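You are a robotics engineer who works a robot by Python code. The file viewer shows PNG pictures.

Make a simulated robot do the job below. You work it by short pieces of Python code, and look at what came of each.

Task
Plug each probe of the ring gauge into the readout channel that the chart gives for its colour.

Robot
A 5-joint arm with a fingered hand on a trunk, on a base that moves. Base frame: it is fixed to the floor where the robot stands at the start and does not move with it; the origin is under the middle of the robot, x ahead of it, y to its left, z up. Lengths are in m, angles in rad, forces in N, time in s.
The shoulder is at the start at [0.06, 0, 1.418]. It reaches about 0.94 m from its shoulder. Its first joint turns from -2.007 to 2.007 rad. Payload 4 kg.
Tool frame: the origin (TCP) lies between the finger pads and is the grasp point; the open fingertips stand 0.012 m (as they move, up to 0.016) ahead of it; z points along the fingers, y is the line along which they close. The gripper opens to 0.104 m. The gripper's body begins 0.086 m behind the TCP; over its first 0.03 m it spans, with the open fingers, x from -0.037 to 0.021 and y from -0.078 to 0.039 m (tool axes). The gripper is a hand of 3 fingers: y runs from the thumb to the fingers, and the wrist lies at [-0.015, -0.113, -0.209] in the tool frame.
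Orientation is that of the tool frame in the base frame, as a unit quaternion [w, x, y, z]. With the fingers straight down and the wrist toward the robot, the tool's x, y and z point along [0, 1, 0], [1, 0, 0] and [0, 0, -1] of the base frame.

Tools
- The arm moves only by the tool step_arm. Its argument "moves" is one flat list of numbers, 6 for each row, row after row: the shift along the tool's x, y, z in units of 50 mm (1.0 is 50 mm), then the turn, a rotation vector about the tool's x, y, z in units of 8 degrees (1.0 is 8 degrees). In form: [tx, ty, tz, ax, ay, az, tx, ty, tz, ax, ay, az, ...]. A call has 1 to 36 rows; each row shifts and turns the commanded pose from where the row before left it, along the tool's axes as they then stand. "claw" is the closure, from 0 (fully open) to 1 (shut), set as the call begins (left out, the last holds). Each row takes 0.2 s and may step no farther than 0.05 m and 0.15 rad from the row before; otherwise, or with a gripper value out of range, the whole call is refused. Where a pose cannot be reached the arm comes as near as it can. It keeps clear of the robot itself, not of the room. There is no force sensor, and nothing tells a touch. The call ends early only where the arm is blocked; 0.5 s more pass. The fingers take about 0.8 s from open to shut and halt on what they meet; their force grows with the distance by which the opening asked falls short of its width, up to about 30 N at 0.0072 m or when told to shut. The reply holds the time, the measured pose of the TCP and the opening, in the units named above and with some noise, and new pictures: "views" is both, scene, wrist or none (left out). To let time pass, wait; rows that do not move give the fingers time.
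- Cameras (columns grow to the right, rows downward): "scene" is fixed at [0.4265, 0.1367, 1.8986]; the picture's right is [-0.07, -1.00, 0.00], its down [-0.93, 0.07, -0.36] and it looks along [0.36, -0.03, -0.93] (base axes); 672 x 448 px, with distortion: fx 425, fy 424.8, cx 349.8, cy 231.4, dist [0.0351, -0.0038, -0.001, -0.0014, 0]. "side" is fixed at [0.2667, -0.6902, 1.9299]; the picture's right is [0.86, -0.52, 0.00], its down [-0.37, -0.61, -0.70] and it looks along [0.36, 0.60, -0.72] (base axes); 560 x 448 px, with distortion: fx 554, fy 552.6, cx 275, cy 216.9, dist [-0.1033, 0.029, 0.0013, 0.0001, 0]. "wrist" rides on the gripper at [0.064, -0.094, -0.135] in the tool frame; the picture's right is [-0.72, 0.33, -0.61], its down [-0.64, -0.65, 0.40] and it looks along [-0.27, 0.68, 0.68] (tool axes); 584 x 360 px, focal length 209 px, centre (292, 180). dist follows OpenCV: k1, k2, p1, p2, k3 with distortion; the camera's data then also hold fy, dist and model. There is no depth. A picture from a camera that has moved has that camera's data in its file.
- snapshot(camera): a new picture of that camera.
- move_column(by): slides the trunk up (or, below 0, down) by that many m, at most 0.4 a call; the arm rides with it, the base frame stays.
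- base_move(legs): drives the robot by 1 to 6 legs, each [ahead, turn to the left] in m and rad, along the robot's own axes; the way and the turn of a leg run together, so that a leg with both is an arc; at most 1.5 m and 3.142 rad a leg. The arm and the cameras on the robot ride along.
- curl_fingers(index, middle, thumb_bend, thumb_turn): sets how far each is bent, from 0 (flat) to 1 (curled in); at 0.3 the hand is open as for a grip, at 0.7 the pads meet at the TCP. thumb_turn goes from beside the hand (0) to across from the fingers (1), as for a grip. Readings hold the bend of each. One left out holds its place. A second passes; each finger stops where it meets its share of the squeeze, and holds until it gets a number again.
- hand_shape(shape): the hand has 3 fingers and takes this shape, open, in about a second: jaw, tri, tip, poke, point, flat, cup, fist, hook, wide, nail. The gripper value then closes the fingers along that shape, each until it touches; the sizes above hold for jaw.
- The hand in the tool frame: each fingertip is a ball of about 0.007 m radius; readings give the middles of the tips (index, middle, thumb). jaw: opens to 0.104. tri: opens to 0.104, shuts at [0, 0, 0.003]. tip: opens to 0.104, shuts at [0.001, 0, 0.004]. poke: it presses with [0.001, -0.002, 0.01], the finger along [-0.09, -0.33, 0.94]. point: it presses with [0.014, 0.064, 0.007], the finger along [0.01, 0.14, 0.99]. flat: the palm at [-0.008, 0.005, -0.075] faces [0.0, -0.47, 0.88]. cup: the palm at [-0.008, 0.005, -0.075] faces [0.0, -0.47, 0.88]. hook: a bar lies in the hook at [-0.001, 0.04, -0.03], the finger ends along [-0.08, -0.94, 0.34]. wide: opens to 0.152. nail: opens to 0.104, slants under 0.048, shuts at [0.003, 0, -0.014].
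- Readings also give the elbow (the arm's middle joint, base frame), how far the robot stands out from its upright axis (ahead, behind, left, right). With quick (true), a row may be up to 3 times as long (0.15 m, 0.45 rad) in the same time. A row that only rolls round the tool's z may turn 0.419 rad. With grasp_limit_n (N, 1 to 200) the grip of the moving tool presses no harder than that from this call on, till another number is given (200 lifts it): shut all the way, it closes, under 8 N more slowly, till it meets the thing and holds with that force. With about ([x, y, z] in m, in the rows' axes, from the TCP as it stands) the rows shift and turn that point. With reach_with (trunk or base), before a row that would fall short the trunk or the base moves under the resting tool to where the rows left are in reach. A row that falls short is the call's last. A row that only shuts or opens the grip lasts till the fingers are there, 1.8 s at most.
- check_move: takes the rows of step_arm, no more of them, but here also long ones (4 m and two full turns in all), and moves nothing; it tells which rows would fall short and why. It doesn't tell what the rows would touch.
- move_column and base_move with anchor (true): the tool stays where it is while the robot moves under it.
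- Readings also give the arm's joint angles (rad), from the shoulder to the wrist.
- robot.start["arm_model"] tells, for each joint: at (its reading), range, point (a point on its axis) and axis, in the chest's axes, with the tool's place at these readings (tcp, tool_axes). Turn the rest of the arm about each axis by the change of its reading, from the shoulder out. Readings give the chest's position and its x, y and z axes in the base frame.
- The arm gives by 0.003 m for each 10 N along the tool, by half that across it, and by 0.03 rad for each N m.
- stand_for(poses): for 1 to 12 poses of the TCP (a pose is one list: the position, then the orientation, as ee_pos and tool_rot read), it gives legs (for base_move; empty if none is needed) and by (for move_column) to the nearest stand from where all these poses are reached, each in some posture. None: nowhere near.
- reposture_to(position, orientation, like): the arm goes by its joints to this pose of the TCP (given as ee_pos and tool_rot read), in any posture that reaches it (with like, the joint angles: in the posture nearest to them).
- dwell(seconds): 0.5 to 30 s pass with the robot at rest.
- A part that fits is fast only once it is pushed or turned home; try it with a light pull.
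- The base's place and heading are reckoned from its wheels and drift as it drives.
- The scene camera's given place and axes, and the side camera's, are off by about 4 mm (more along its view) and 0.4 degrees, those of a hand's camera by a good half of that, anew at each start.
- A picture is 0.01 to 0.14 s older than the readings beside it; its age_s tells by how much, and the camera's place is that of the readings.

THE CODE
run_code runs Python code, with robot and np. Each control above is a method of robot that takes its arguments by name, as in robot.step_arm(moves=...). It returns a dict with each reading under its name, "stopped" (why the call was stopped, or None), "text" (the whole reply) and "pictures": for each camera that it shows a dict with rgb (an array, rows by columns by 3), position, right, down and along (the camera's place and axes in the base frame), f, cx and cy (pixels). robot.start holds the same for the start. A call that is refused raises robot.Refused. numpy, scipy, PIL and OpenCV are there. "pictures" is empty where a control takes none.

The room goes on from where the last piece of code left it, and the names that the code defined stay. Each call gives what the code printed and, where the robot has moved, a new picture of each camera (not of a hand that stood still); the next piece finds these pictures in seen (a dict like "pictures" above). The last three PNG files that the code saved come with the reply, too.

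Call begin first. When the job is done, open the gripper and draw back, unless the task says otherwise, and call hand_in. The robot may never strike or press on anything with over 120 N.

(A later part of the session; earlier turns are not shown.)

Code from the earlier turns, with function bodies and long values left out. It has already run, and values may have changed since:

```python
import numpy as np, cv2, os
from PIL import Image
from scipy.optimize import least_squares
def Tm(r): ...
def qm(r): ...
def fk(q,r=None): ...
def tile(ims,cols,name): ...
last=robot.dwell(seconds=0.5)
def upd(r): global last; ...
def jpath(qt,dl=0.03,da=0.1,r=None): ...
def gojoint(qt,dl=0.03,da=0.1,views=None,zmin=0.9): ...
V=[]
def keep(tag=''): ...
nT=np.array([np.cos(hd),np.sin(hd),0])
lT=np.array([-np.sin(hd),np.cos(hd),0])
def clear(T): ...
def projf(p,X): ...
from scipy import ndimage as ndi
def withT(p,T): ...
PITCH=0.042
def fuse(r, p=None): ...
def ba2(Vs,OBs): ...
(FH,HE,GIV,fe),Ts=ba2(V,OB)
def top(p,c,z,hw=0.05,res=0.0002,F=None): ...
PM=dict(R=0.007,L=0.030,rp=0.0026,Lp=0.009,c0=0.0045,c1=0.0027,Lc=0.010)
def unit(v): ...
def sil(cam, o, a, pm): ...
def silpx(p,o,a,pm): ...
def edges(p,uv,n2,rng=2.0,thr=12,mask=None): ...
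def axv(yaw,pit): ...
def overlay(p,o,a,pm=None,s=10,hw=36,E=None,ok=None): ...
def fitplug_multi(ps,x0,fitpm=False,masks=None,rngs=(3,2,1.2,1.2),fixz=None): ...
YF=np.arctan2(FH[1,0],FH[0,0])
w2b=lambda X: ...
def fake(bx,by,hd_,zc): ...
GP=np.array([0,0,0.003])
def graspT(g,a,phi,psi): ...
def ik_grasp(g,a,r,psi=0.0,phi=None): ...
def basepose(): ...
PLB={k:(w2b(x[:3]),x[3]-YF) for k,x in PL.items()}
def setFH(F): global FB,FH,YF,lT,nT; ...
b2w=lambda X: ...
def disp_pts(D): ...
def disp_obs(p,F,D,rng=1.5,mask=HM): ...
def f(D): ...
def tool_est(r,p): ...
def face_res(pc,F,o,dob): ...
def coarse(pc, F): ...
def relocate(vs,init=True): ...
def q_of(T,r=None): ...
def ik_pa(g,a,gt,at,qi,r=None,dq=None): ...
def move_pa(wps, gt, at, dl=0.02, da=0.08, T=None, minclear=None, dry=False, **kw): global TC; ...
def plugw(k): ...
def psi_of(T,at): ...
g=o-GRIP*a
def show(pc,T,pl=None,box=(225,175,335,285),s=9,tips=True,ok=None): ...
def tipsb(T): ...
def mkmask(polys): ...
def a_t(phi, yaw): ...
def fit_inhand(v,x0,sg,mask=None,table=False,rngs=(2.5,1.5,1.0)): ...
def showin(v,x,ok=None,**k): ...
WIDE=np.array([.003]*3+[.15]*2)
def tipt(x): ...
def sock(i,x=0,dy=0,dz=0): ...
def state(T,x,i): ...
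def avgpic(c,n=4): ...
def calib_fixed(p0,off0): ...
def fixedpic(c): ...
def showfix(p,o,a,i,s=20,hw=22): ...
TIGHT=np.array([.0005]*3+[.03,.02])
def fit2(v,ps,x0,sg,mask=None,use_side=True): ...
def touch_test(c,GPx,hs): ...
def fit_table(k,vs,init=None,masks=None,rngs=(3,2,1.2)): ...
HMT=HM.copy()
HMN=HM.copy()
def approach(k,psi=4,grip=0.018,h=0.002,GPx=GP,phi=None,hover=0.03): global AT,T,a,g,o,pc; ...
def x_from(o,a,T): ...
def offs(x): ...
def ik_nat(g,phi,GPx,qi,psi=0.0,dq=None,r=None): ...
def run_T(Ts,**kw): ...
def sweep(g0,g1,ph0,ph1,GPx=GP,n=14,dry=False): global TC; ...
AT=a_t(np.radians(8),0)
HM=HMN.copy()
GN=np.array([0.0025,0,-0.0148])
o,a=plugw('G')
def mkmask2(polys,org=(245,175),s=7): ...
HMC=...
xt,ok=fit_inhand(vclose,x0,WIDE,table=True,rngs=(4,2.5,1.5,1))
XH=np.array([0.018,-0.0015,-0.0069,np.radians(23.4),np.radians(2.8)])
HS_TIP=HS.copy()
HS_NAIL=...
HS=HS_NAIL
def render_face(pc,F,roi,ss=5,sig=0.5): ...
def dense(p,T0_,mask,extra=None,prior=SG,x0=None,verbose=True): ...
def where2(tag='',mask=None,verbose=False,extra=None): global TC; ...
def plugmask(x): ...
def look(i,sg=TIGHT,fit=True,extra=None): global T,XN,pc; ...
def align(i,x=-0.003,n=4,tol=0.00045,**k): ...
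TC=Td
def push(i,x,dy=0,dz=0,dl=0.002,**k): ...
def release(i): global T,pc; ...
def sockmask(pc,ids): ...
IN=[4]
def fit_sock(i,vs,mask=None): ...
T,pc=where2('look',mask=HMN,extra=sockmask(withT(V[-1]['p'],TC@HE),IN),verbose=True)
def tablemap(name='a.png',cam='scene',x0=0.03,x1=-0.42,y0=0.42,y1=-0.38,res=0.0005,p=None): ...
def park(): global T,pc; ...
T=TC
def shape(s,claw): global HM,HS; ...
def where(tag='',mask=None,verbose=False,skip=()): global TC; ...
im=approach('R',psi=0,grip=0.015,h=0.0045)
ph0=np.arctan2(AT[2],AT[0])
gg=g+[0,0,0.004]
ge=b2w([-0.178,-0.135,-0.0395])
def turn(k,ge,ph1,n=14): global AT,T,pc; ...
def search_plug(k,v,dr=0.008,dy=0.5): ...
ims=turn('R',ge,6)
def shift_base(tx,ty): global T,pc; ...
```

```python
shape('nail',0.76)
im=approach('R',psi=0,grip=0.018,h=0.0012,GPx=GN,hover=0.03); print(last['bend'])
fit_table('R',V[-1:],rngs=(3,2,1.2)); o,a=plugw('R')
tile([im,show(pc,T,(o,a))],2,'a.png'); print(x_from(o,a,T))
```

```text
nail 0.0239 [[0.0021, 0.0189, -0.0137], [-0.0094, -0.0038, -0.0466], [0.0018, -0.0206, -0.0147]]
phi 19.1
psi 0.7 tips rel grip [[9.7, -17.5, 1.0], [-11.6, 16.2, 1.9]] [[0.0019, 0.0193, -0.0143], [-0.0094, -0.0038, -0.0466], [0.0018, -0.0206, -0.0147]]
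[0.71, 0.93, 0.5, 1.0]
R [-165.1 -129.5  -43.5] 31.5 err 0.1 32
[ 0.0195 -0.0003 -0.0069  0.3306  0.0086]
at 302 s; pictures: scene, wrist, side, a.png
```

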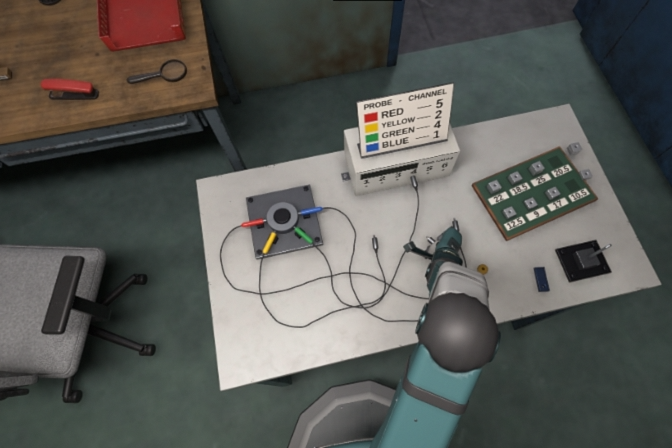

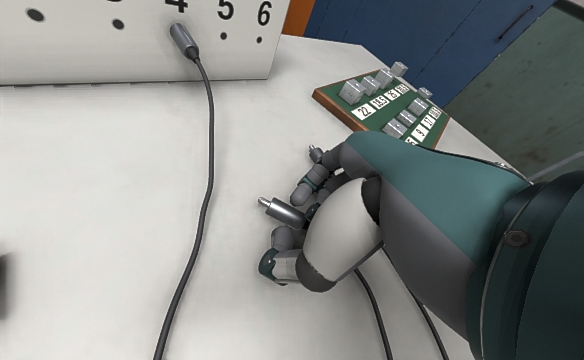

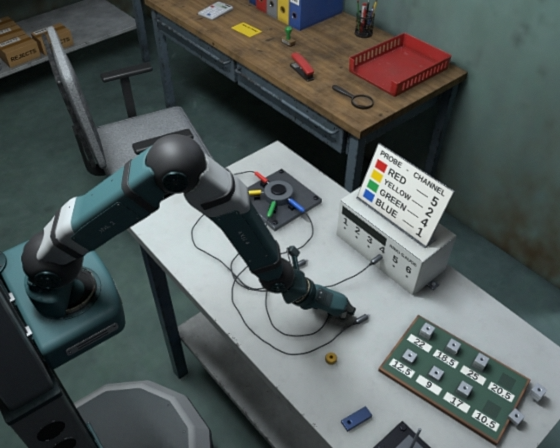

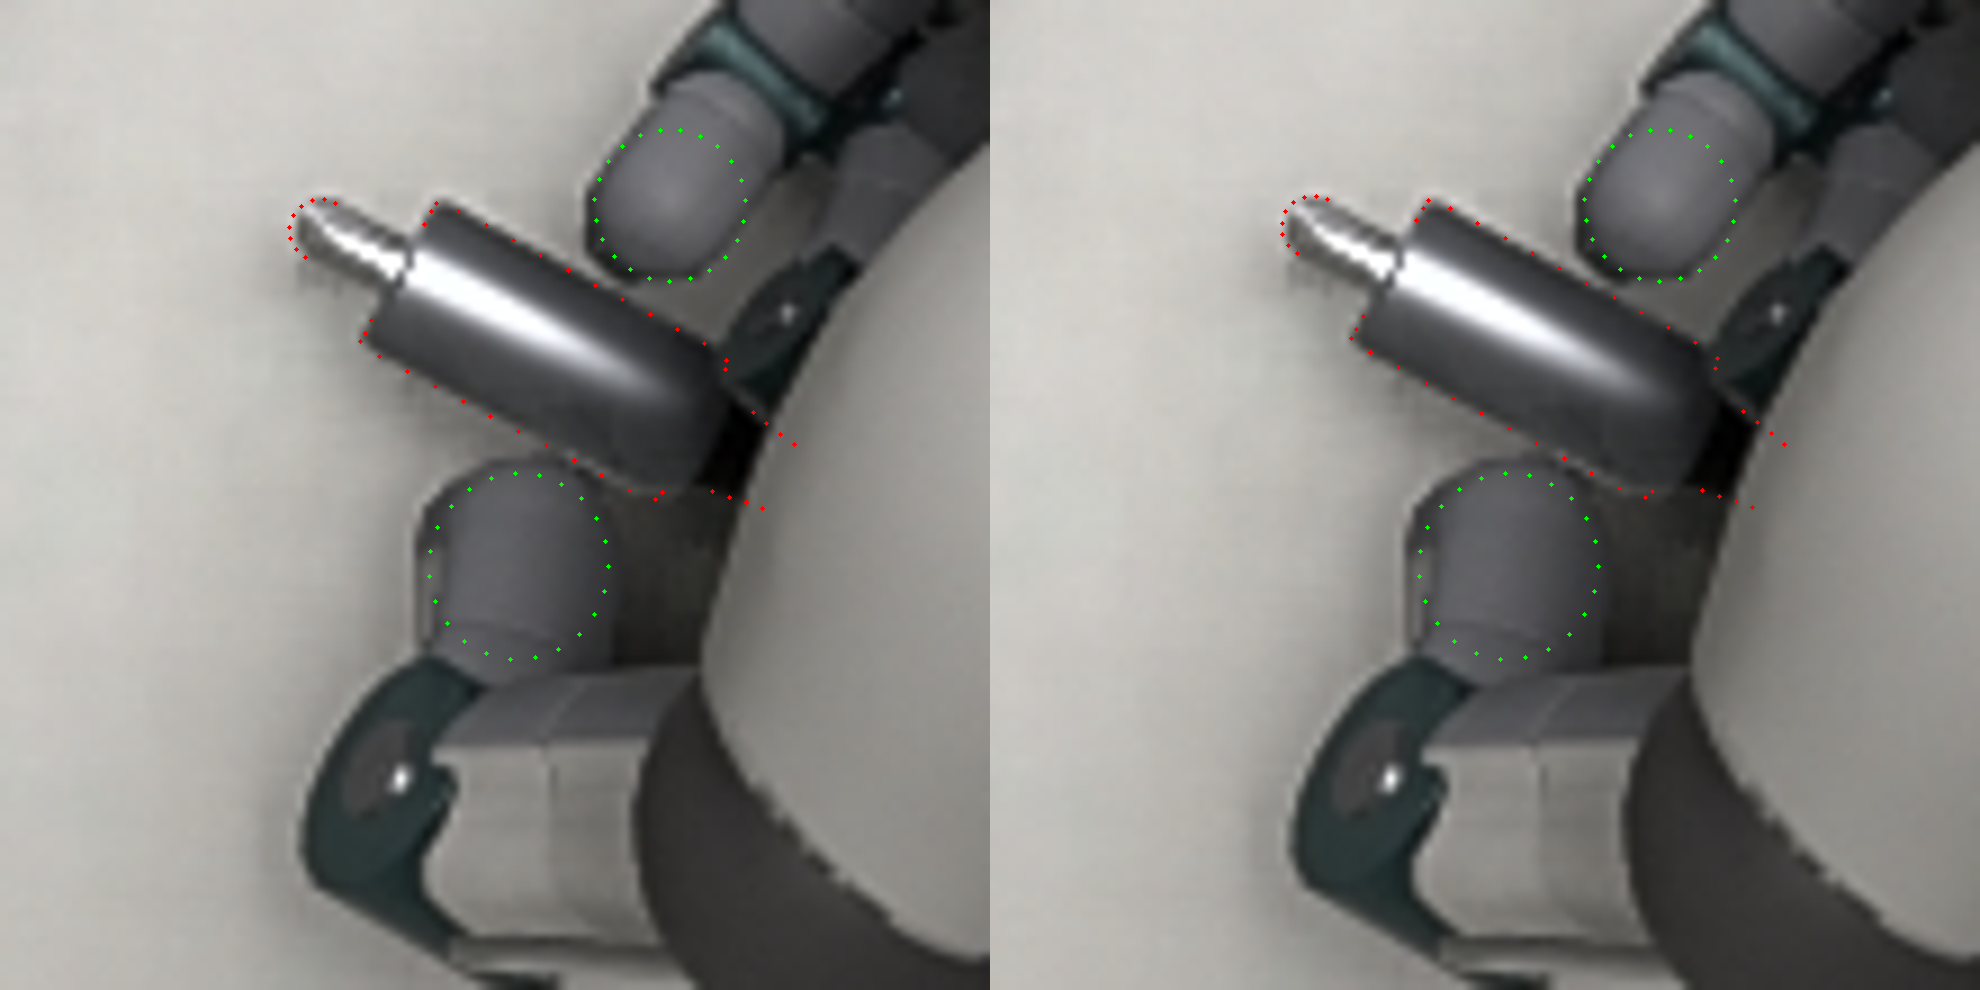

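```python
BX=dict(box=(245,175,335,265),s=7)
def grab():
    global T,pc,XH,xt
    upd(robot.step_arm(moves=[0]*6,claw=1.0,grasp_limit_n=5)); upd(robot.dwell(seconds=0.5)); print(last['gripper_width'],last['bend'],last['fingertips'])
    T,pc=where('close',mask=HMC); print('tips z',(tipsb(T)[:,2]+0.0435)*1000)
    x0=x_from(o,a,T); x0[1]-=0.001
    xt,ok=fit_inhand(V[-1],x0,WIDE,table=True,rngs=(4,2.5,1.5,1)); ims=[showin(V[-1],xt,ok,**BX)]
    g1=T[:3,:3]@GN+T[:3,3]; move_pa([(g1+[0,0,0.009],T[:3,:3]@AT)],GN,AT,dl=0.005); upd(robot.dwell(seconds=0.5))
    T,pc=where('hold',mask=HMC); x,ok=fit_inhand(V[-1],xt,TIGHT); ims.append(showin(V[-1],x,ok,**BX))
    upd(robot.step_arm(moves=[0]*6,claw=1.0,grasp_limit_n=20))
    for k in range(2):
        upd(robot.dwell(seconds=0.5 if k==0 else 3.0)); T,pc=where('hold',mask=HMC); print('  t',last['time_s'],last['gripper_width'],last['bend'],last['fingertips'][0],last['fingertips'][2])
        x,ok=fit_inhand(V[-1],xt,TIGHT*1.5); ims.append(showin(V[-1],x,ok,**BX))
    XH=x; return ims
tile(grab(),2,'a.png')
```

```text
0.0114 [0.75, 0.94, 0.5, 1.0] [[0.003, 0.0102, -0.014], [-0.0088, -0.004, -0.0498], [0.0033, -0.0141, -0.0155]]
tips z [0.8298 2.632 ]
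inhand o [19.5 -2.  -7.3] phi,yaw [20.3  0.9] tip [29.  -1.9 -3.8] n 21 rms 0.9 sd [0.1 0.1 0.2] [1.1 0.8]
inhand o [19.4 -2.1 -7.1] phi,yaw [23.2  2.3] tip [28.8 -1.7 -3.1] n 21 rms 0.75 sd [0.1 0.3 0.4] [1.1 0.8]
  t 306.1 0.0076 [0.75, 1.0, 0.5, 1.0] [0.003, 0.0093, -0.0139] [0.0019, -0.0146, -0.0151]
inhand o [19.2 -2.6 -7.1] phi,yaw [24.4  1.5] tip [28.4 -2.3 -2.9] n 21 rms 0.57 sd [0.2 0.4 0.6] [1.  0.7]
  t 309.1 0.0075 [0.75, 1.0, 0.5, 1.0] [0.003, 0.0093, -0.0139] [0.0019, -0.0146, -0.0151]
inhand o [19.2 -2.6 -7.1] phi,yaw [24.1  1.4] tip [28.5 -2.4 -3. ] n 21 rms 0.55 sd [0.2 0.4 0.6] [1.  0.7]
at 309 s; pictures: scene, wrist, side, a.png
```

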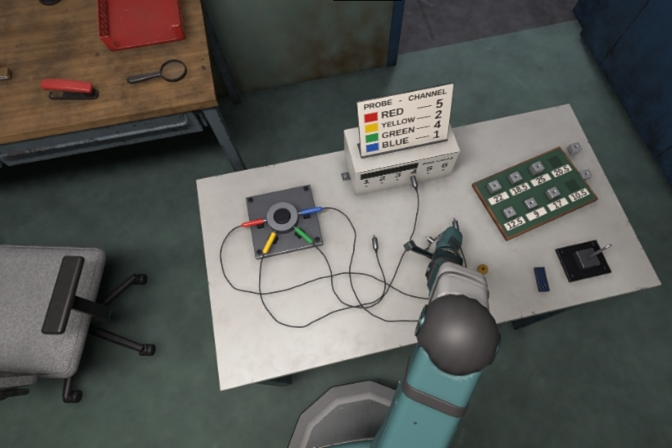

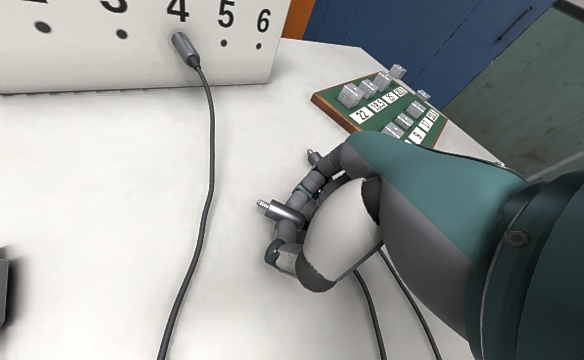

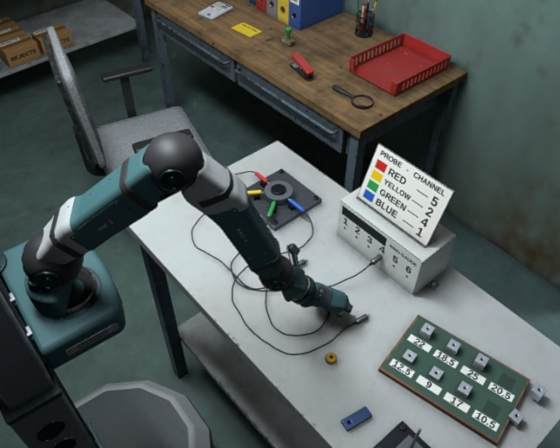

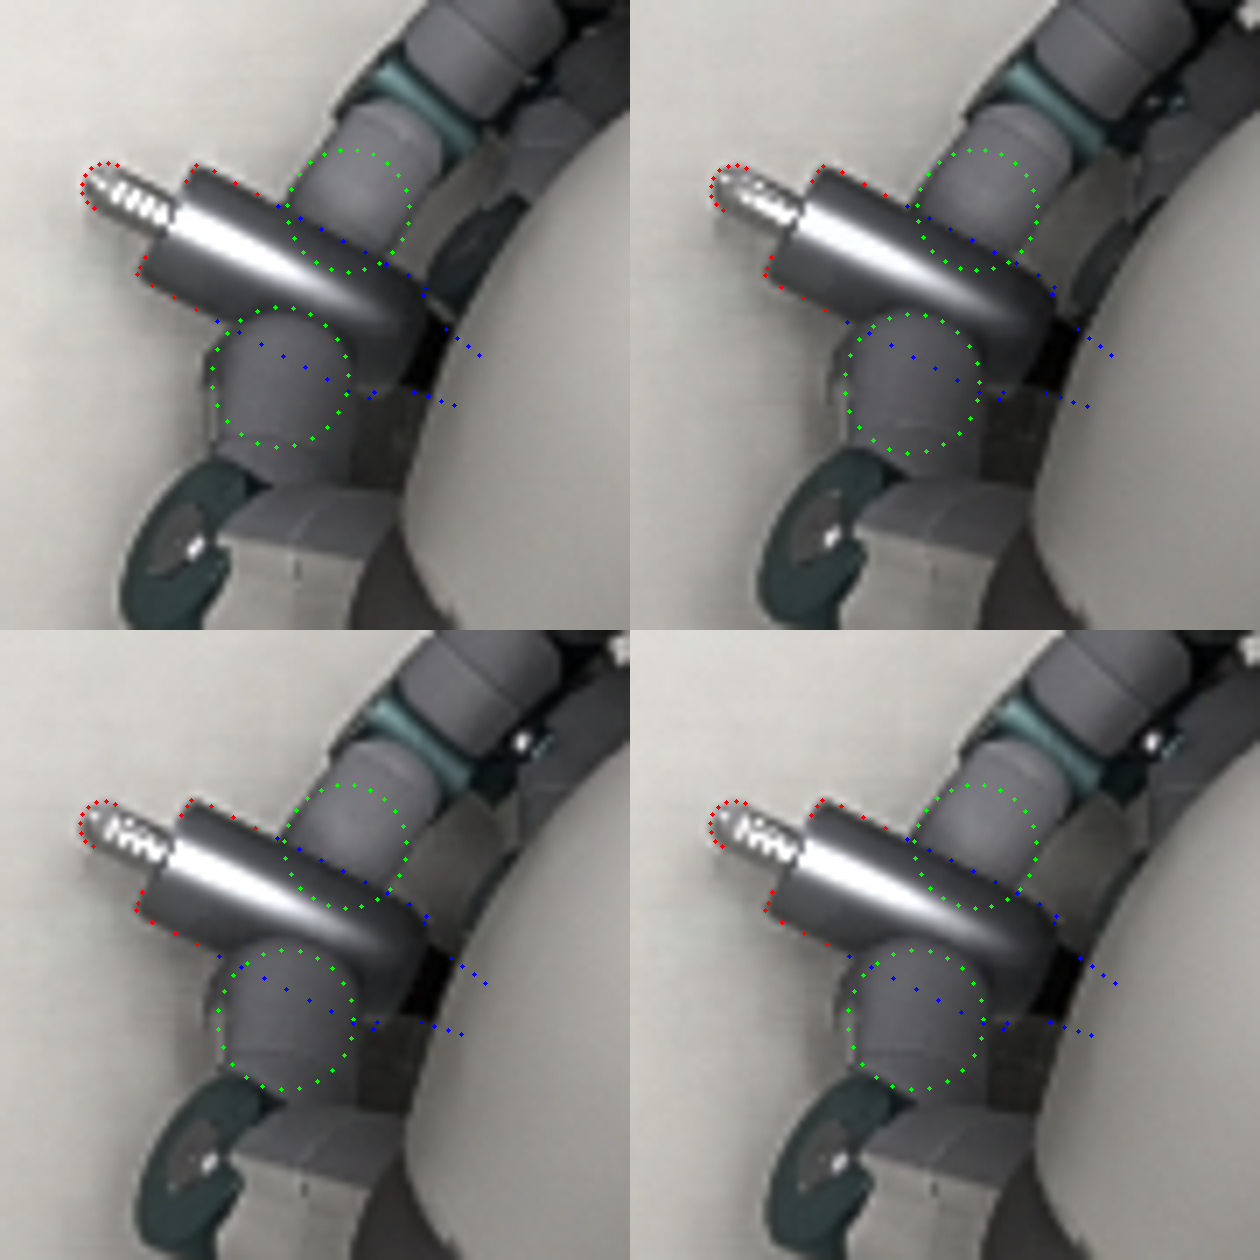

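```python
HMC_LOC=HMC.copy()
m=HMC.astype(np.uint8).copy()
for pl in [[(362,370),(440,370),(430,420),(362,420)],[(405,255),(450,255),(455,330),(405,330)]]:
    cv2.fillPoly(m,[np.round((np.array(pl)/7+(245,175)-.5)*16).astype(np.int32)],0,shift=4)
HMC=m>0
def where2(tag='',mask=None,verbose=False,extra=None):
    global TC
    p=keep(tag); T0_=tool_est(last,p); ex=sockmask(withT(p,T0_@HE),IN); ex=ex if extra is None else ex|extra
    T=dense(p,T0_,HMC_LOC if mask is None else mask,extra=ex,verbose=verbose)
    V[-1]['T']=T; V[-1]['pc']=withT(p,T@HE); V[-1]['FH']=FH.copy(); TC=T; return T,V[-1]['pc']
tp=T[:3,:3]@tipt(XH)+T[:3,3]; ac=T[:3,:3]@a_t(*XH[3:])
wps=[(tp+[0,0,0.04],ac),(sock(5,-0.08,0.0,0.005),nT),(sock(5,-0.02),nT)]
move_pa(wps+[(sock(5,0.015),nT)],tipt(XH),a_t(*XH[3:]),dry=True)
r=move_pa(wps,tipt(XH),a_t(*XH[3:]),dl=0.01,da=0.06,minclear=(0.015,0.03,-0.002))
t,im=look(5,sg=np.array([.0005]*3+[.06,.04])); Image.fromarray(cv2.resize(im,None,fx=1.5,fy=1.5)).save('a.png')
```

```text
rows 18 clear [0.004 0.033 0.007] q [0.4542 1.0767 1.0803 0.5815 1.2685]
inhand o [19.6 -1.4 -6.7] phi,yaw [23.8  4.1] tip [29.  -0.7 -2.6] n 28 rms 0.81 sd [0.1 0.3 0.4] [0.9 0.6]
tip rel socket mm [-22.1   -1.5    1.25] yaw,pitch deg [-2.5 -1. ] psi 26.6
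   t 314.8 width 0.0072 [0.003, 0.0093, -0.0139] [0.0044, -0.0147, -0.0151]
at 315 s; pictures: scene, wrist, side, a.png
```

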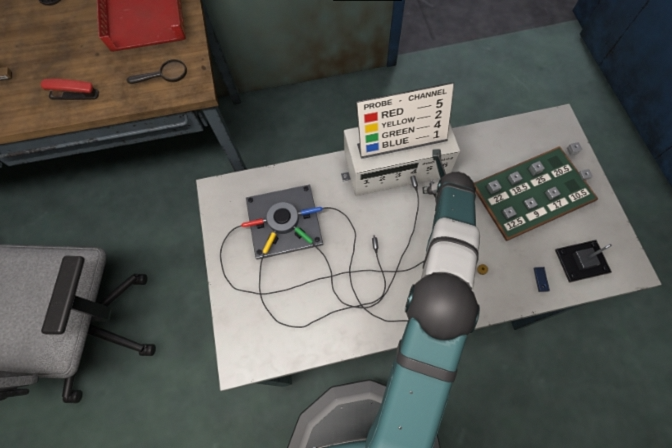

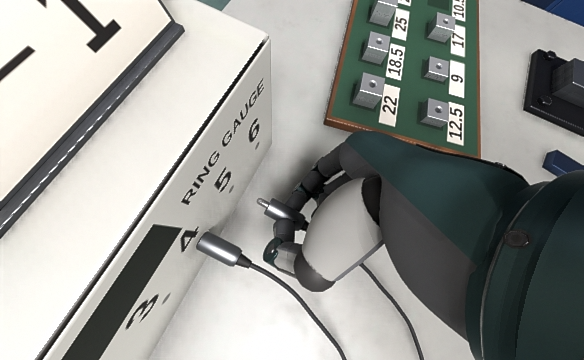

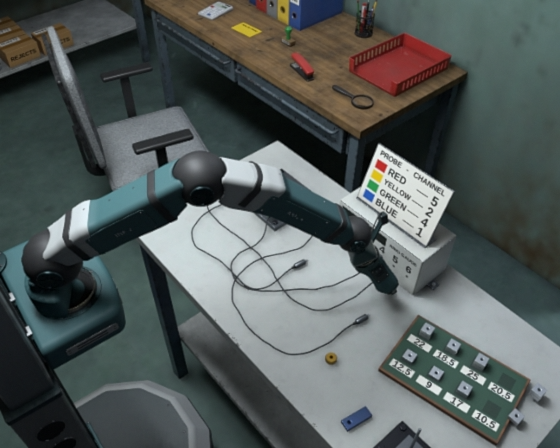

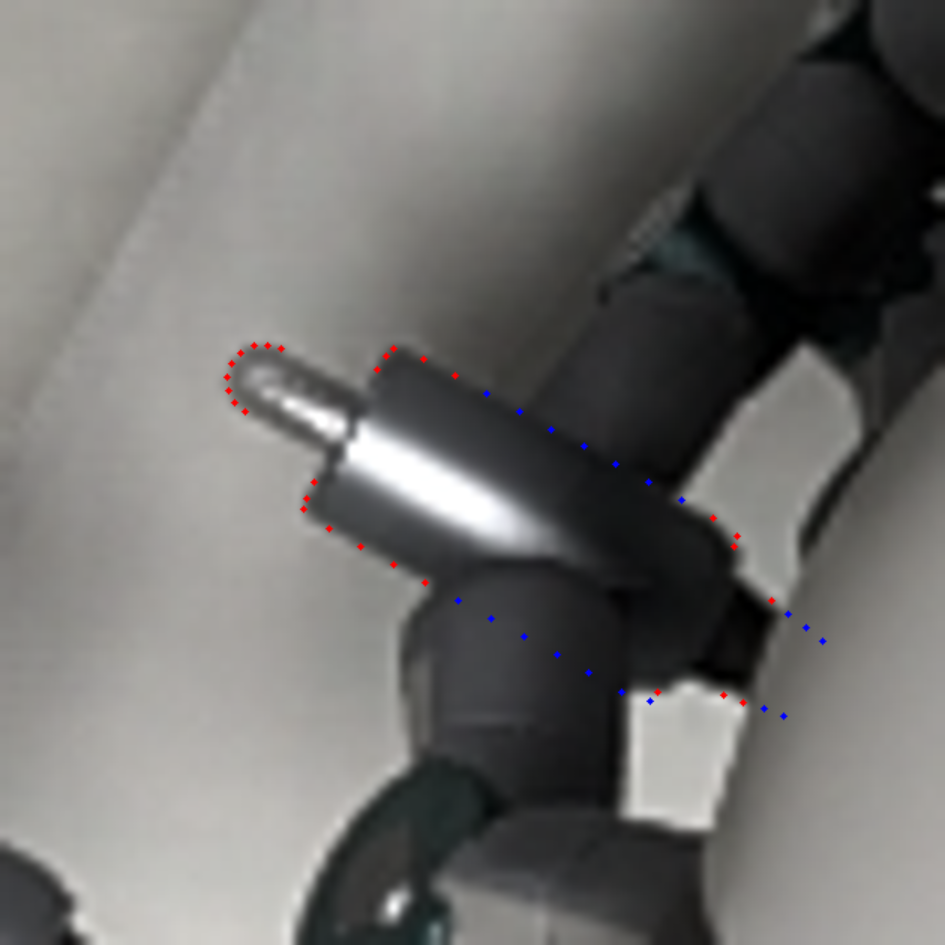

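```python
XH=XN.copy()
ims=align(5,n=4,tol=0.0006); tile(ims,2,'a.png')
```

```text
inhand o [19.5 -1.9 -6.8] phi,yaw [24.3  3.2] tip [28.7 -1.3 -2.6] n 26 rms 1.13 sd [0.1 0.3 0.4] [0.9 0.6]
tip rel socket mm [-2.35  1.45 -0.24] yaw,pitch deg [ 0.9 -0.1] psi 25.3
   t 316.4 width 0.0072 [0.003, 0.0093, -0.0139] [0.0037, -0.0124, -0.0149]
inhand o [19.5 -1.9 -6.8] phi,yaw [24.2  3. ] tip [28.8 -1.4 -2.6] n 23 rms 0.89 sd [0.1 0.3 0.4] [1.  0.7]
tip rel socket mm [-3.94  0.44  0.78] yaw,pitch deg [1.1 0. ] psi 25.2
   t 317.5 width 0.0072 [0.003, 0.0093, -0.0139] [0.0037, -0.0124, -0.0149]
at 317 s; pictures: scene, wrist, side, a.png
```

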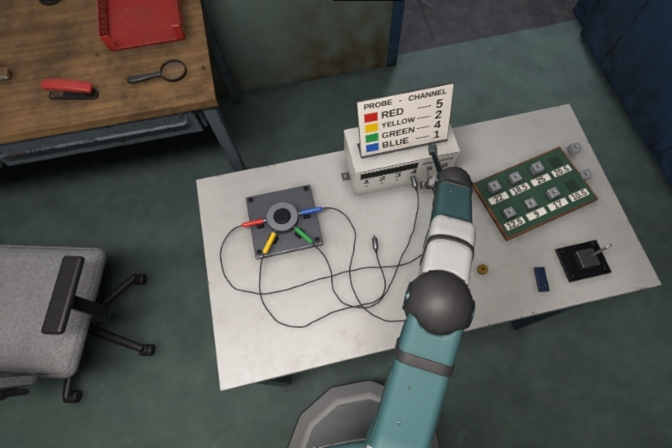

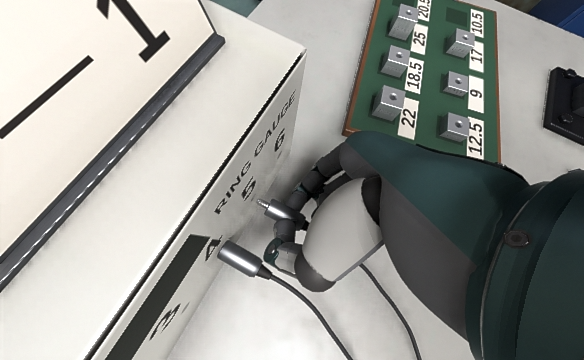

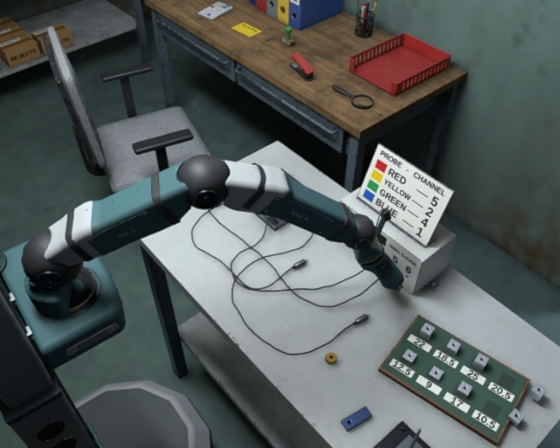

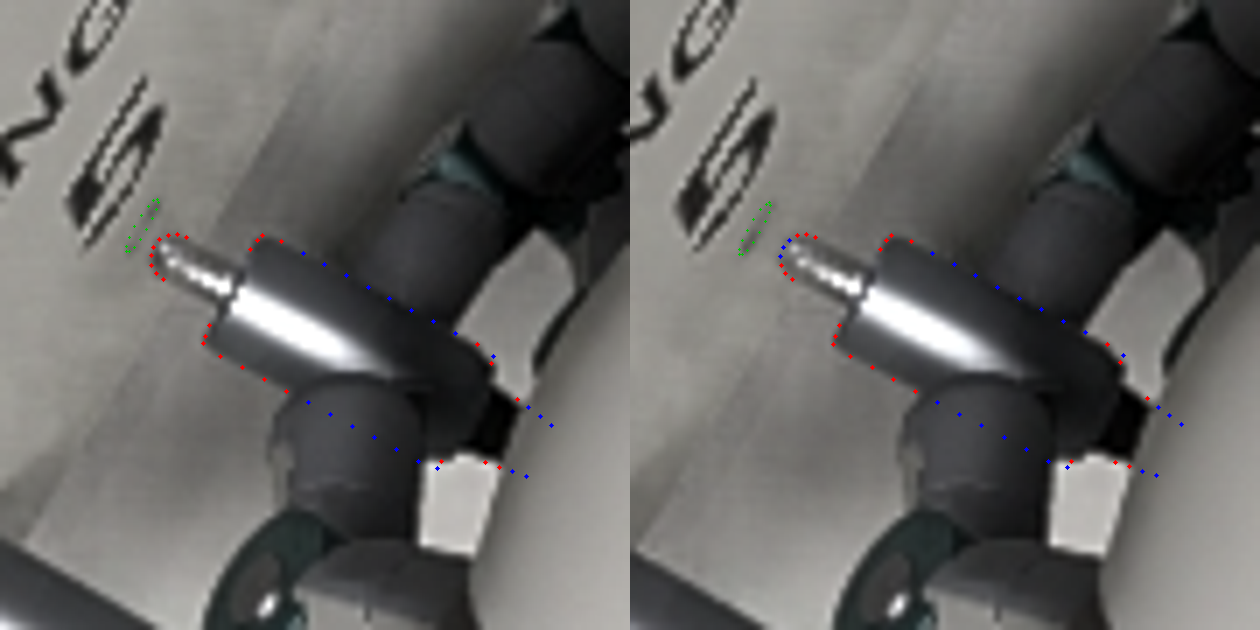

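```python
XH=XN.copy()
def pushc(i,x,first=False,dl=0.002):
    # follows the commanded pose, so that the arm's give does not pile up
    global TCMD,TC
    if not first: TC=TCMD
    wp=([(sock(i,-0.002),nT)] if first else [])+[(sock(i,x),nT)]
    move_pa(wp,tipt(XH),a_t(*XH[3:]),dl=dl,minclear=(-0.006,0.02,-0.002)); TCMD=TC.copy()
    t,im=look(i,fit=False); print('   lag mm (box axes)',(FH[:3,:3].T@((T@np.r_[tipt(XH),1])[:3]-(TCMD@np.r_[tipt(XH),1])[:3])*1000).round(2)); return im
im=pushc(5,0.004,first=True); Image.fromarray(cv2.resize(im,None,fx=1.5,fy=1.5)).save('a.png')
```

```text
tip rel socket mm [ 4.18 -1.03 -0.93] yaw,pitch deg [-0.1  0.1] psi 25.9
   t 319.6 width 0.0065 [0.0048, 0.0094, -0.0143] [0.0019, -0.012, -0.0163]
   lag mm (box axes) [ 0.18 -1.03 -0.93]
at 320 s; pictures: scene, wrist, side, a.png
```

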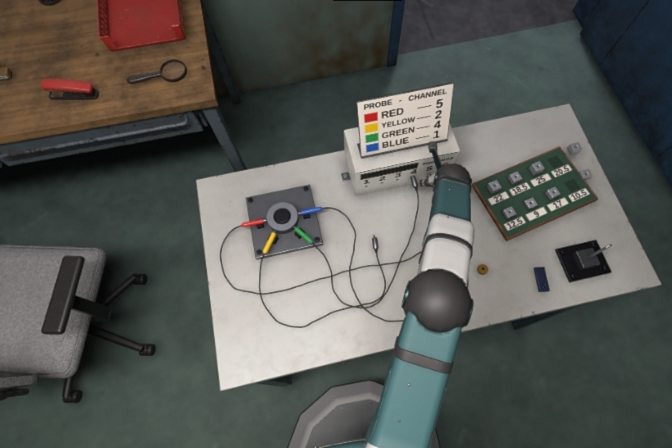

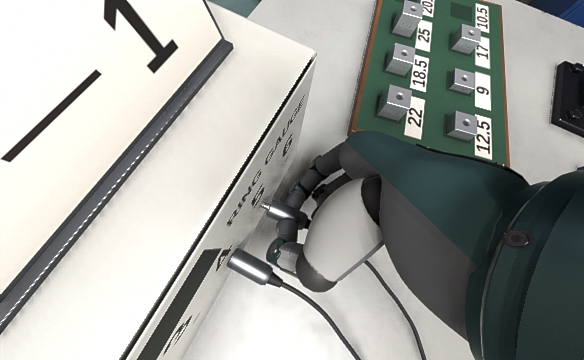

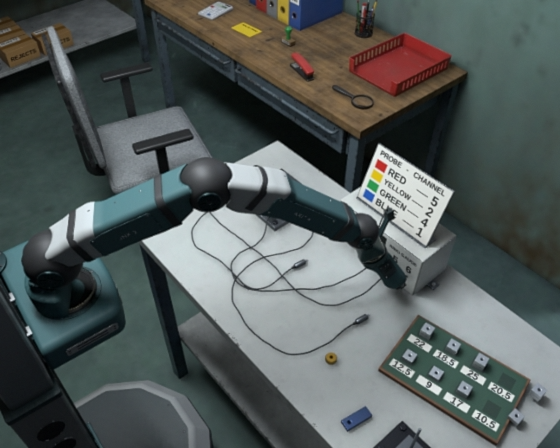

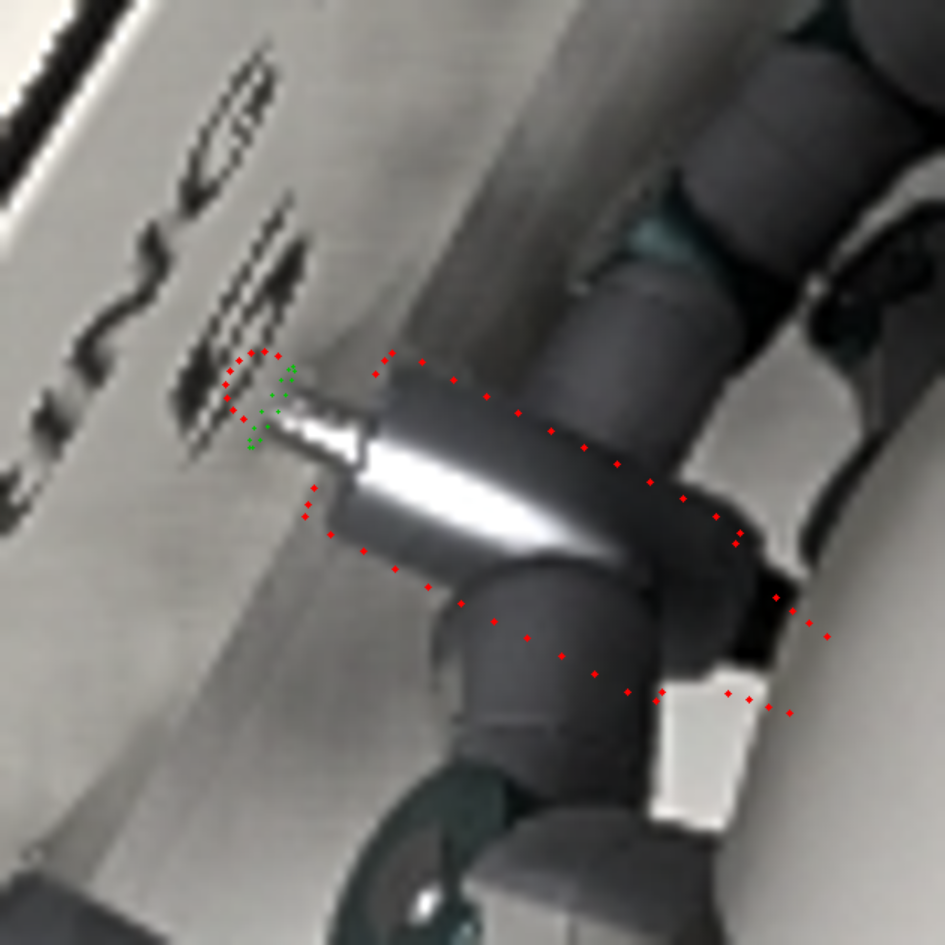

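```python
ims=[pushc(5,x) for x in (0.008,0.012,0.015)]; tile(ims,3,'a.png')
```

```text
tip rel socket mm [ 5.77 -1.1  -0.83] yaw,pitch deg [-0.1  0.1] psi 26.0
   t 320.9 width 0.0068 [0.0047, 0.0095, -0.0135] [0.0023, -0.0117, -0.0154]
   lag mm (box axes) [-2.23 -1.1  -0.83]
tip rel socket mm [ 7.28 -0.97 -0.94] yaw,pitch deg [-0.1  0.2] psi 26.1
   t 322.2 width 0.0073 [0.0047, 0.0095, -0.0135] [0.0016, -0.0114, -0.0165]
   lag mm (box axes) [-4.72 -0.97 -0.94]
tip rel socket mm [13.41  0.51 -1.29] yaw,pitch deg [0.1 0.3] psi 26.1
   t 323.3 width 0.0068 [0.0051, 0.0084, -0.0146] [0.0041, -0.0112, -0.0167]
   lag mm (box axes) [-1.59  0.51 -1.29]
at 323 s; pictures: scene, wrist, side, a.png
```

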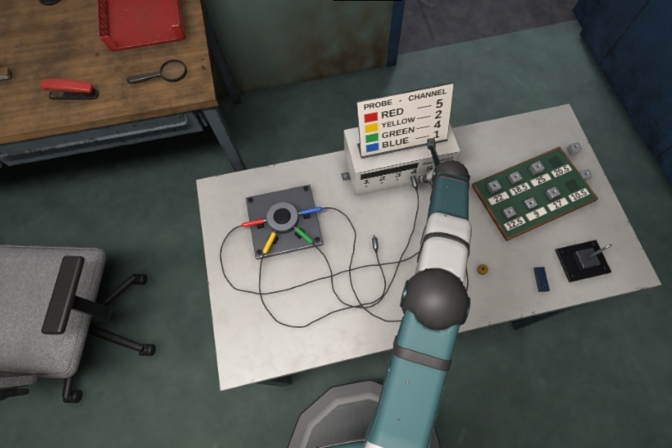

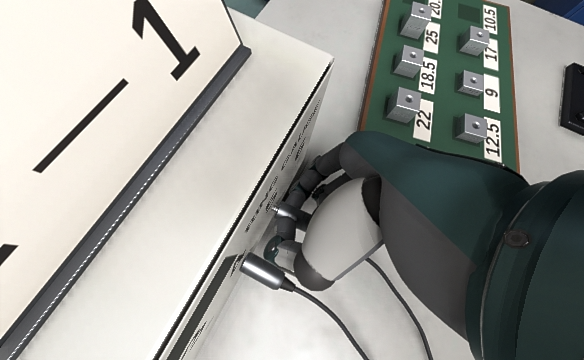

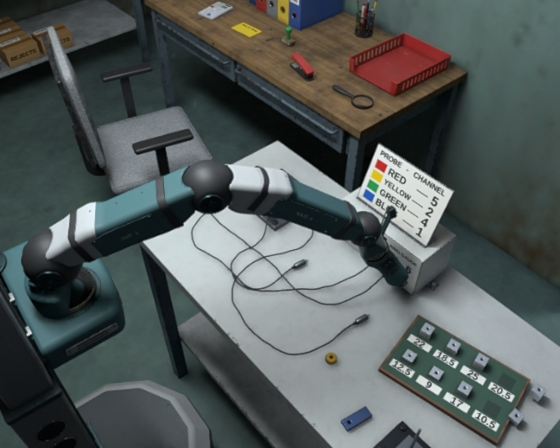

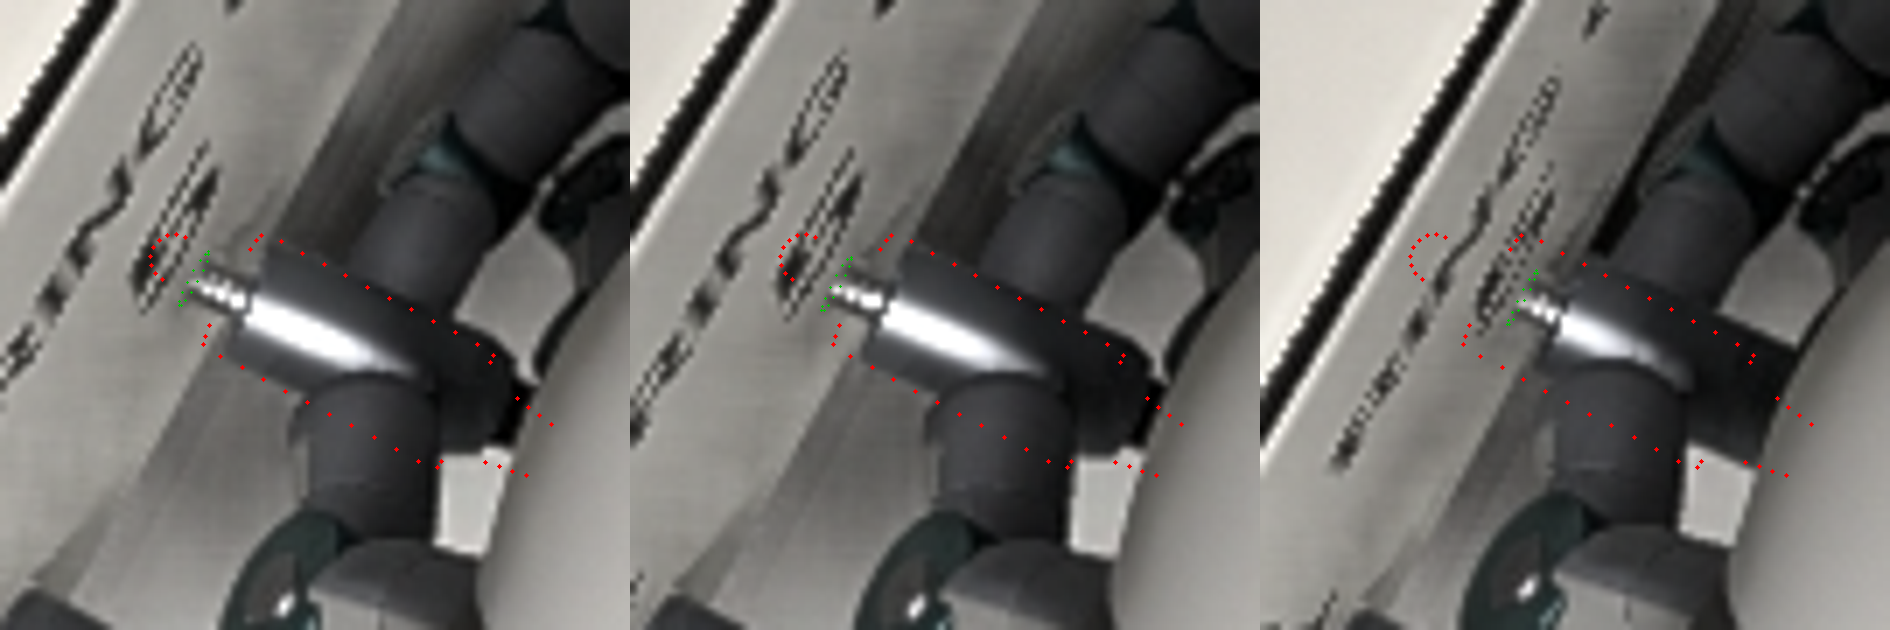

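```python
def fit_stuck(v,i,x0=None,mask=None,show_=True):
    pc=v['pc']; mask=HMC if mask is None else mask
    x=np.array([-0.005,0,0,0,0.]) if x0 is None else np.array(x0,float)
    def pose(x):
        a=axv(YF+x[3],x[4]); return sock(i,0,x[1],x[2])+a*x[0],a
    for rng in (3,2,1.2):
        uv,n2,lab=silpx(pc,*pose(x),PM);E,ok,gm=edges(pc,uv,n2,rng,mask=mask,thr=15); ok&=np.array([l!='t' for l in lab])
        f=lambda x:np.r_[((silpx(pc,*pose(x),PM)[0]-E)*n2).sum(1)[ok]/0.25,x[1:3]/0.0005,x[3:]/0.15]
        s=least_squares(f,x,x_scale=[.001]*3+[.03]*2,loss='soft_l1');x=s.x
    sd=np.sqrt(np.diag(np.linalg.inv(s.jac.T@s.jac)))
    print('gap, dy, dz mm',(x[:3]*1000).round(2),'yaw,pitch',np.degrees(x[3:]).round(1),'sd',(sd[:3]*1000).round(2),np.degrees(sd[3:]).round(1),'n',ok.sum())
    return x,show(pc,v['T'],pose(x),box=(245,170,335,260),s=7,ok=ok,tips=False)
ims=[]
for v in V[-4:]:
    x,im=fit_stuck(v,5,[-0.006,0,0,0.07,0]); ims.append(im)
tile(ims,2,'a.png'); print((tipsb(T)-[0,-4*PITCH,0])*1000)
```

```text
gap, dy, dz mm [-6.89 -0.22  0.15] yaw,pitch [4.8 7.3] sd [0.34 0.17 0.5 ] [0.7 3.8] n 17
gap, dy, dz mm [-5.37 -0.52  0.19] yaw,pitch [4.  3.7] sd [0.16 0.17 0.55] [0.6 2.7] n 16
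gap, dy, dz mm [-5.67 -0.31  0.21] yaw,pitch [ 5.7 10.4] sd [0.3  0.19 0.54] [0.6 2.9] n 16
gap, dy, dz mm [-3.61 -0.34  0.01] yaw,pitch [3.8 3.8] sd [0.29 0.22 0.02] [0.7 3.4] n 12
[[-12.5323 -10.0592  -5.2636]
 [-15.3963   6.7604   4.6596]]
at 323 s; pictures: a.png
```

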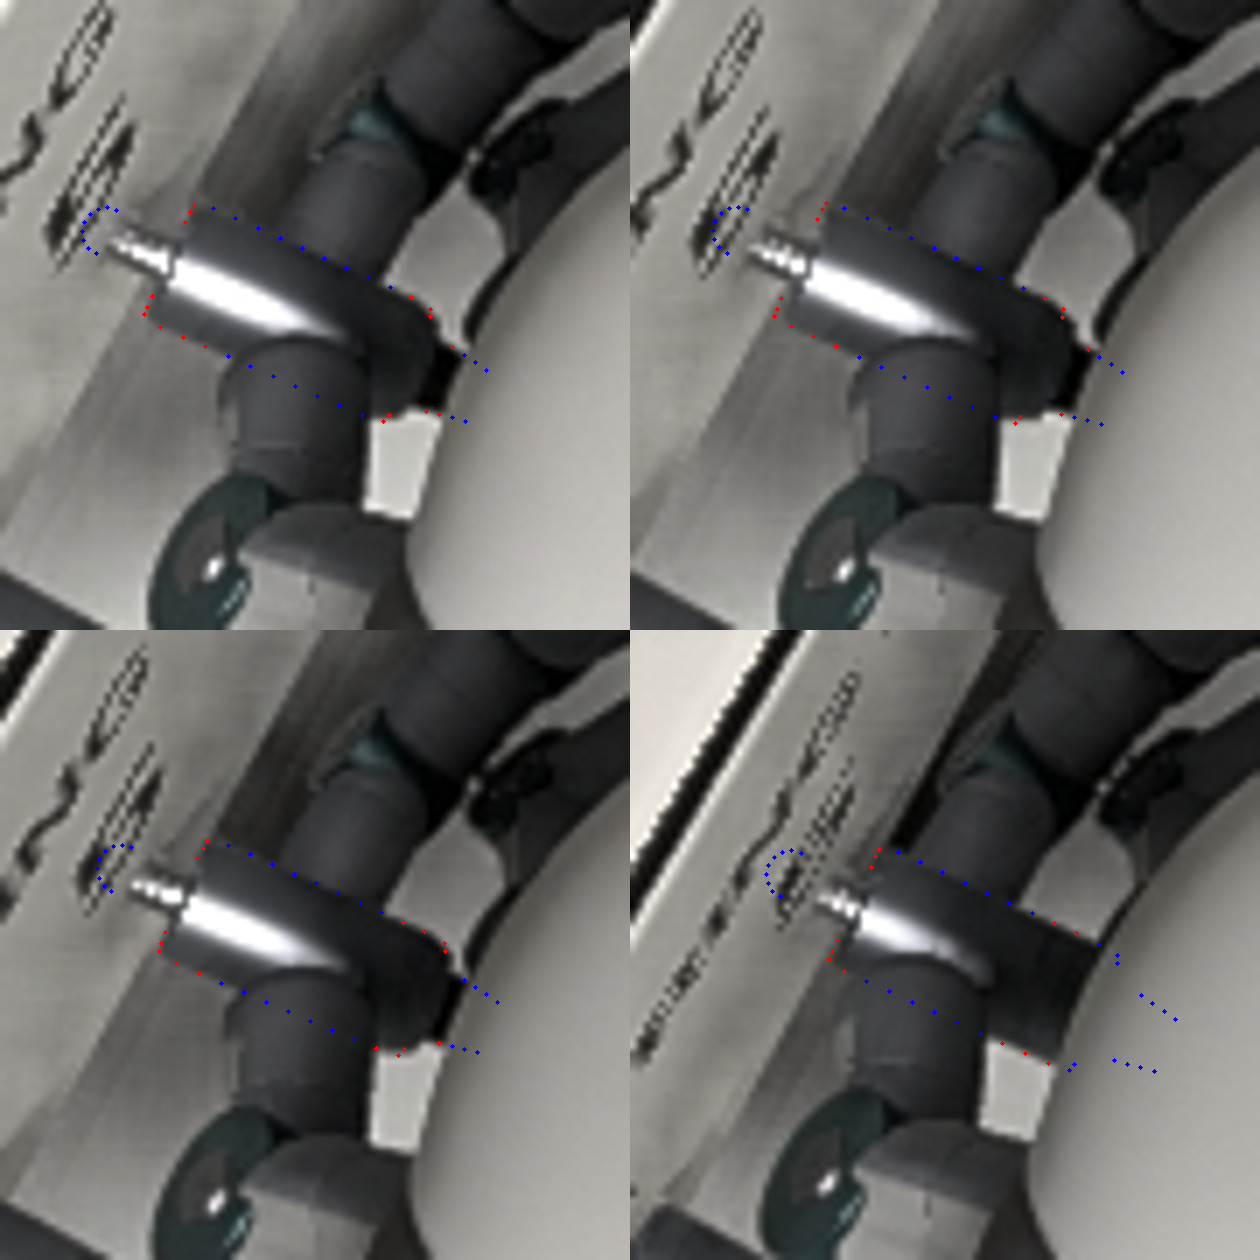

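```python
def pushc2(i,x,dy,dz,dl=0.001):
    global TCMD,TC
    TC=TCMD; move_pa([(sock(i,x,dy,dz),nT)],tipt(XH),a_t(*XH[3:]),dl=dl,minclear=(-0.01,0.02,-0.002)); TCMD=TC.copy()
    t,im=look(i,fit=False); print('   lag mm (box axes)',(FH[:3,:3].T@((T@np.r_[tipt(XH),1])[:3]-(TCMD@np.r_[tipt(XH),1])[:3])*1000).round(2),'tips',((tipsb(T)-[0,-(i-1)*PITCH,0])*1000).round(1).tolist())
    x,im=fit_stuck(V[-1],i,[-0.003,0,0,0.03,0]); return im
ims=[pushc2(5,0.015,0.0012,0.0015),pushc2(5,0.0175,0.0012,0.0015)]; tile(ims,2,'a.png')
```

```text
tip rel socket mm [13.38  0.2  -0.61] yaw,pitch deg [-0.   0.1] psi 26.2
   t 324.5 width 0.0061 [0.0051, 0.0084, -0.0146] [0.0041, -0.0112, -0.0167]
   lag mm (box axes) [-1.62 -1.   -2.11] tips [[-12.6, -10.3, -4.5], [-15.4, 6.5, 5.4]]
gap, dy, dz mm [-1.81 -0.18 -0.22] yaw,pitch [5.5 4. ] sd [0.28 0.47 0.55] [1.3 4.1] n 12
tip rel socket mm [13.84  0.27 -0.68] yaw,pitch deg [-0.1  0.2] psi 26.3
   t 325.7 width 0.0061 [0.0051, 0.0084, -0.0146] [0.0041, -0.0112, -0.0167]
   lag mm (box axes) [-3.66 -0.93 -2.18] tips [[-12.1, -10.2, -4.6], [-14.9, 6.6, 5.3]]
gap, dy, dz mm [-1.87  0.66 -0.82] yaw,pitch [7.5 3.7] sd [0.01 0.67 1.26] [1.6 3.2] n 13
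at 326 s; pictures: scene, wrist, side, a.png
```

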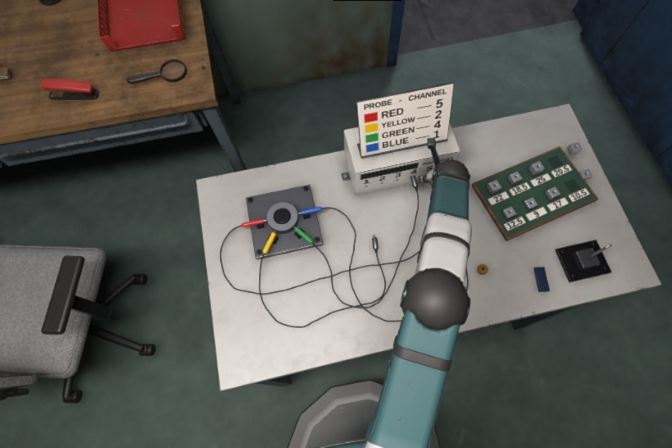

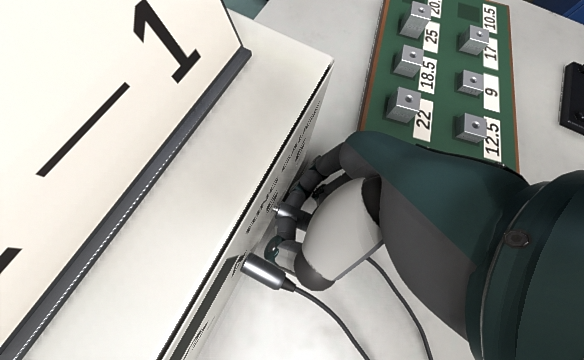

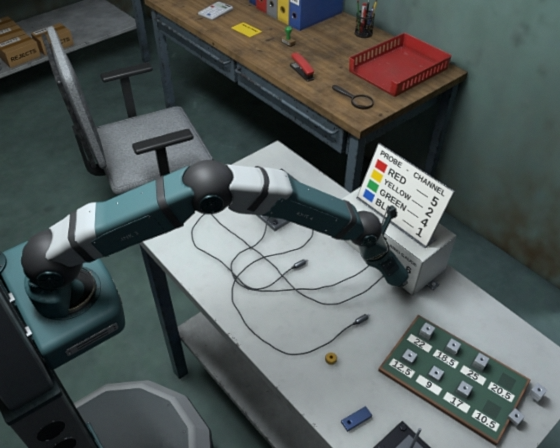

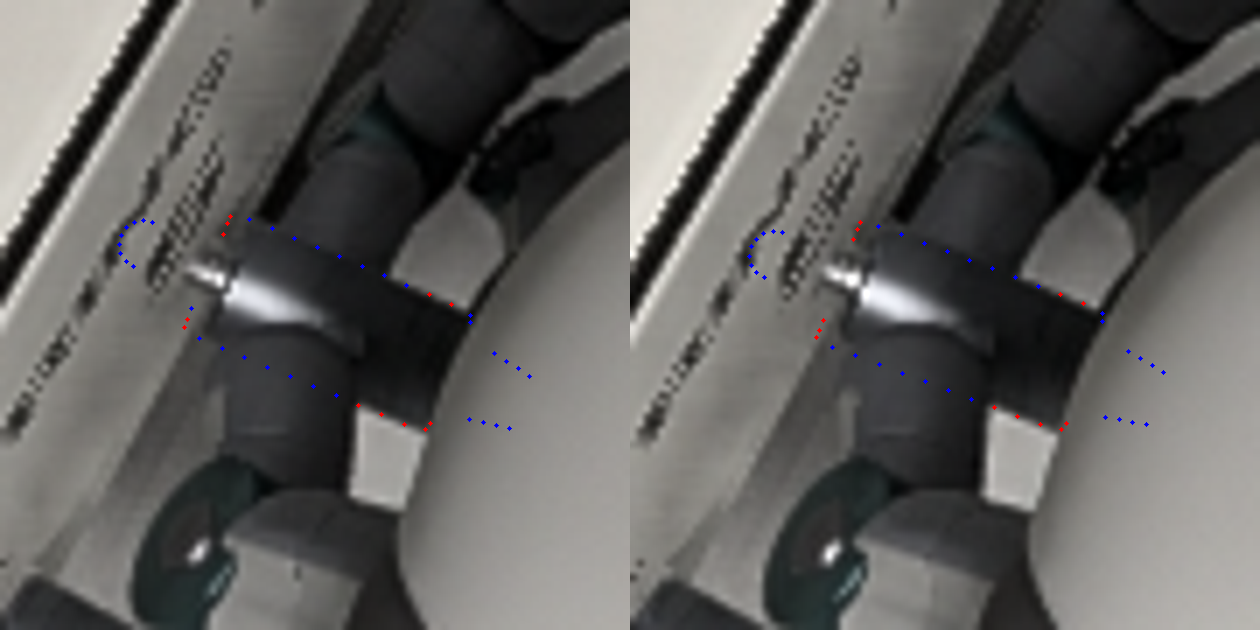

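```python
ap=axv(YF+np.radians(4.5),np.radians(3)); op=sock(5)-0.004*ap
XOLD=XH.copy(); XH=x_from(op,ap,T); print(XH, np.degrees(XH[3:])); state(T,XH,5); state(TCMD,XH,5)
TC=TCMD; move_pa([(sock(5,0.0055),ap),(sock(5,0.0055),nT)],tipt(XH),a_t(*XH[3:]),dl=0.002,da=0.02,minclear=(-0.01,0.02,-0.002)); TCMD=TC.copy()
t,im=look(5,fit=False); print('   lag mm (box axes)',(FH[:3,:3].T@((T@np.r_[tipt(XH),1])[:3]-(TCMD@np.r_[tipt(XH),1])[:3])*1000).round(2),'tips',((tipsb(T)-[0,-4*PITCH,0])*1000).round(1).tolist())
Image.fromarray(cv2.resize(im,None,fx=1.5,fy=1.5)).save('a.png')
```

```text
[ 0.0129 -0.002  -0.0106  0.4148 -0.0419] [23.7653 -2.3993]
tip rel socket mm [6.17 0.49 0.32] yaw,pitch deg [4.5 3. ] psi 26.3
tip rel socket mm [9.84 1.4  2.53] yaw,pitch deg [4.6 2.8] psi 26.3
tip rel socket mm [ 5.7  -0.91 -0.13] yaw,pitch deg [0.5 0.4] psi 29.6
   t 328.3 width 0.0059 [0.0051, 0.0084, -0.0146] [0.0041, -0.0112, -0.0167]
   lag mm (box axes) [ 0.2  -0.91 -0.13] tips [[-13.5, -10.0, -4.8], [-14.7, 6.3, 6.3]]
at 328 s; pictures: scene, wrist, side, a.png
```

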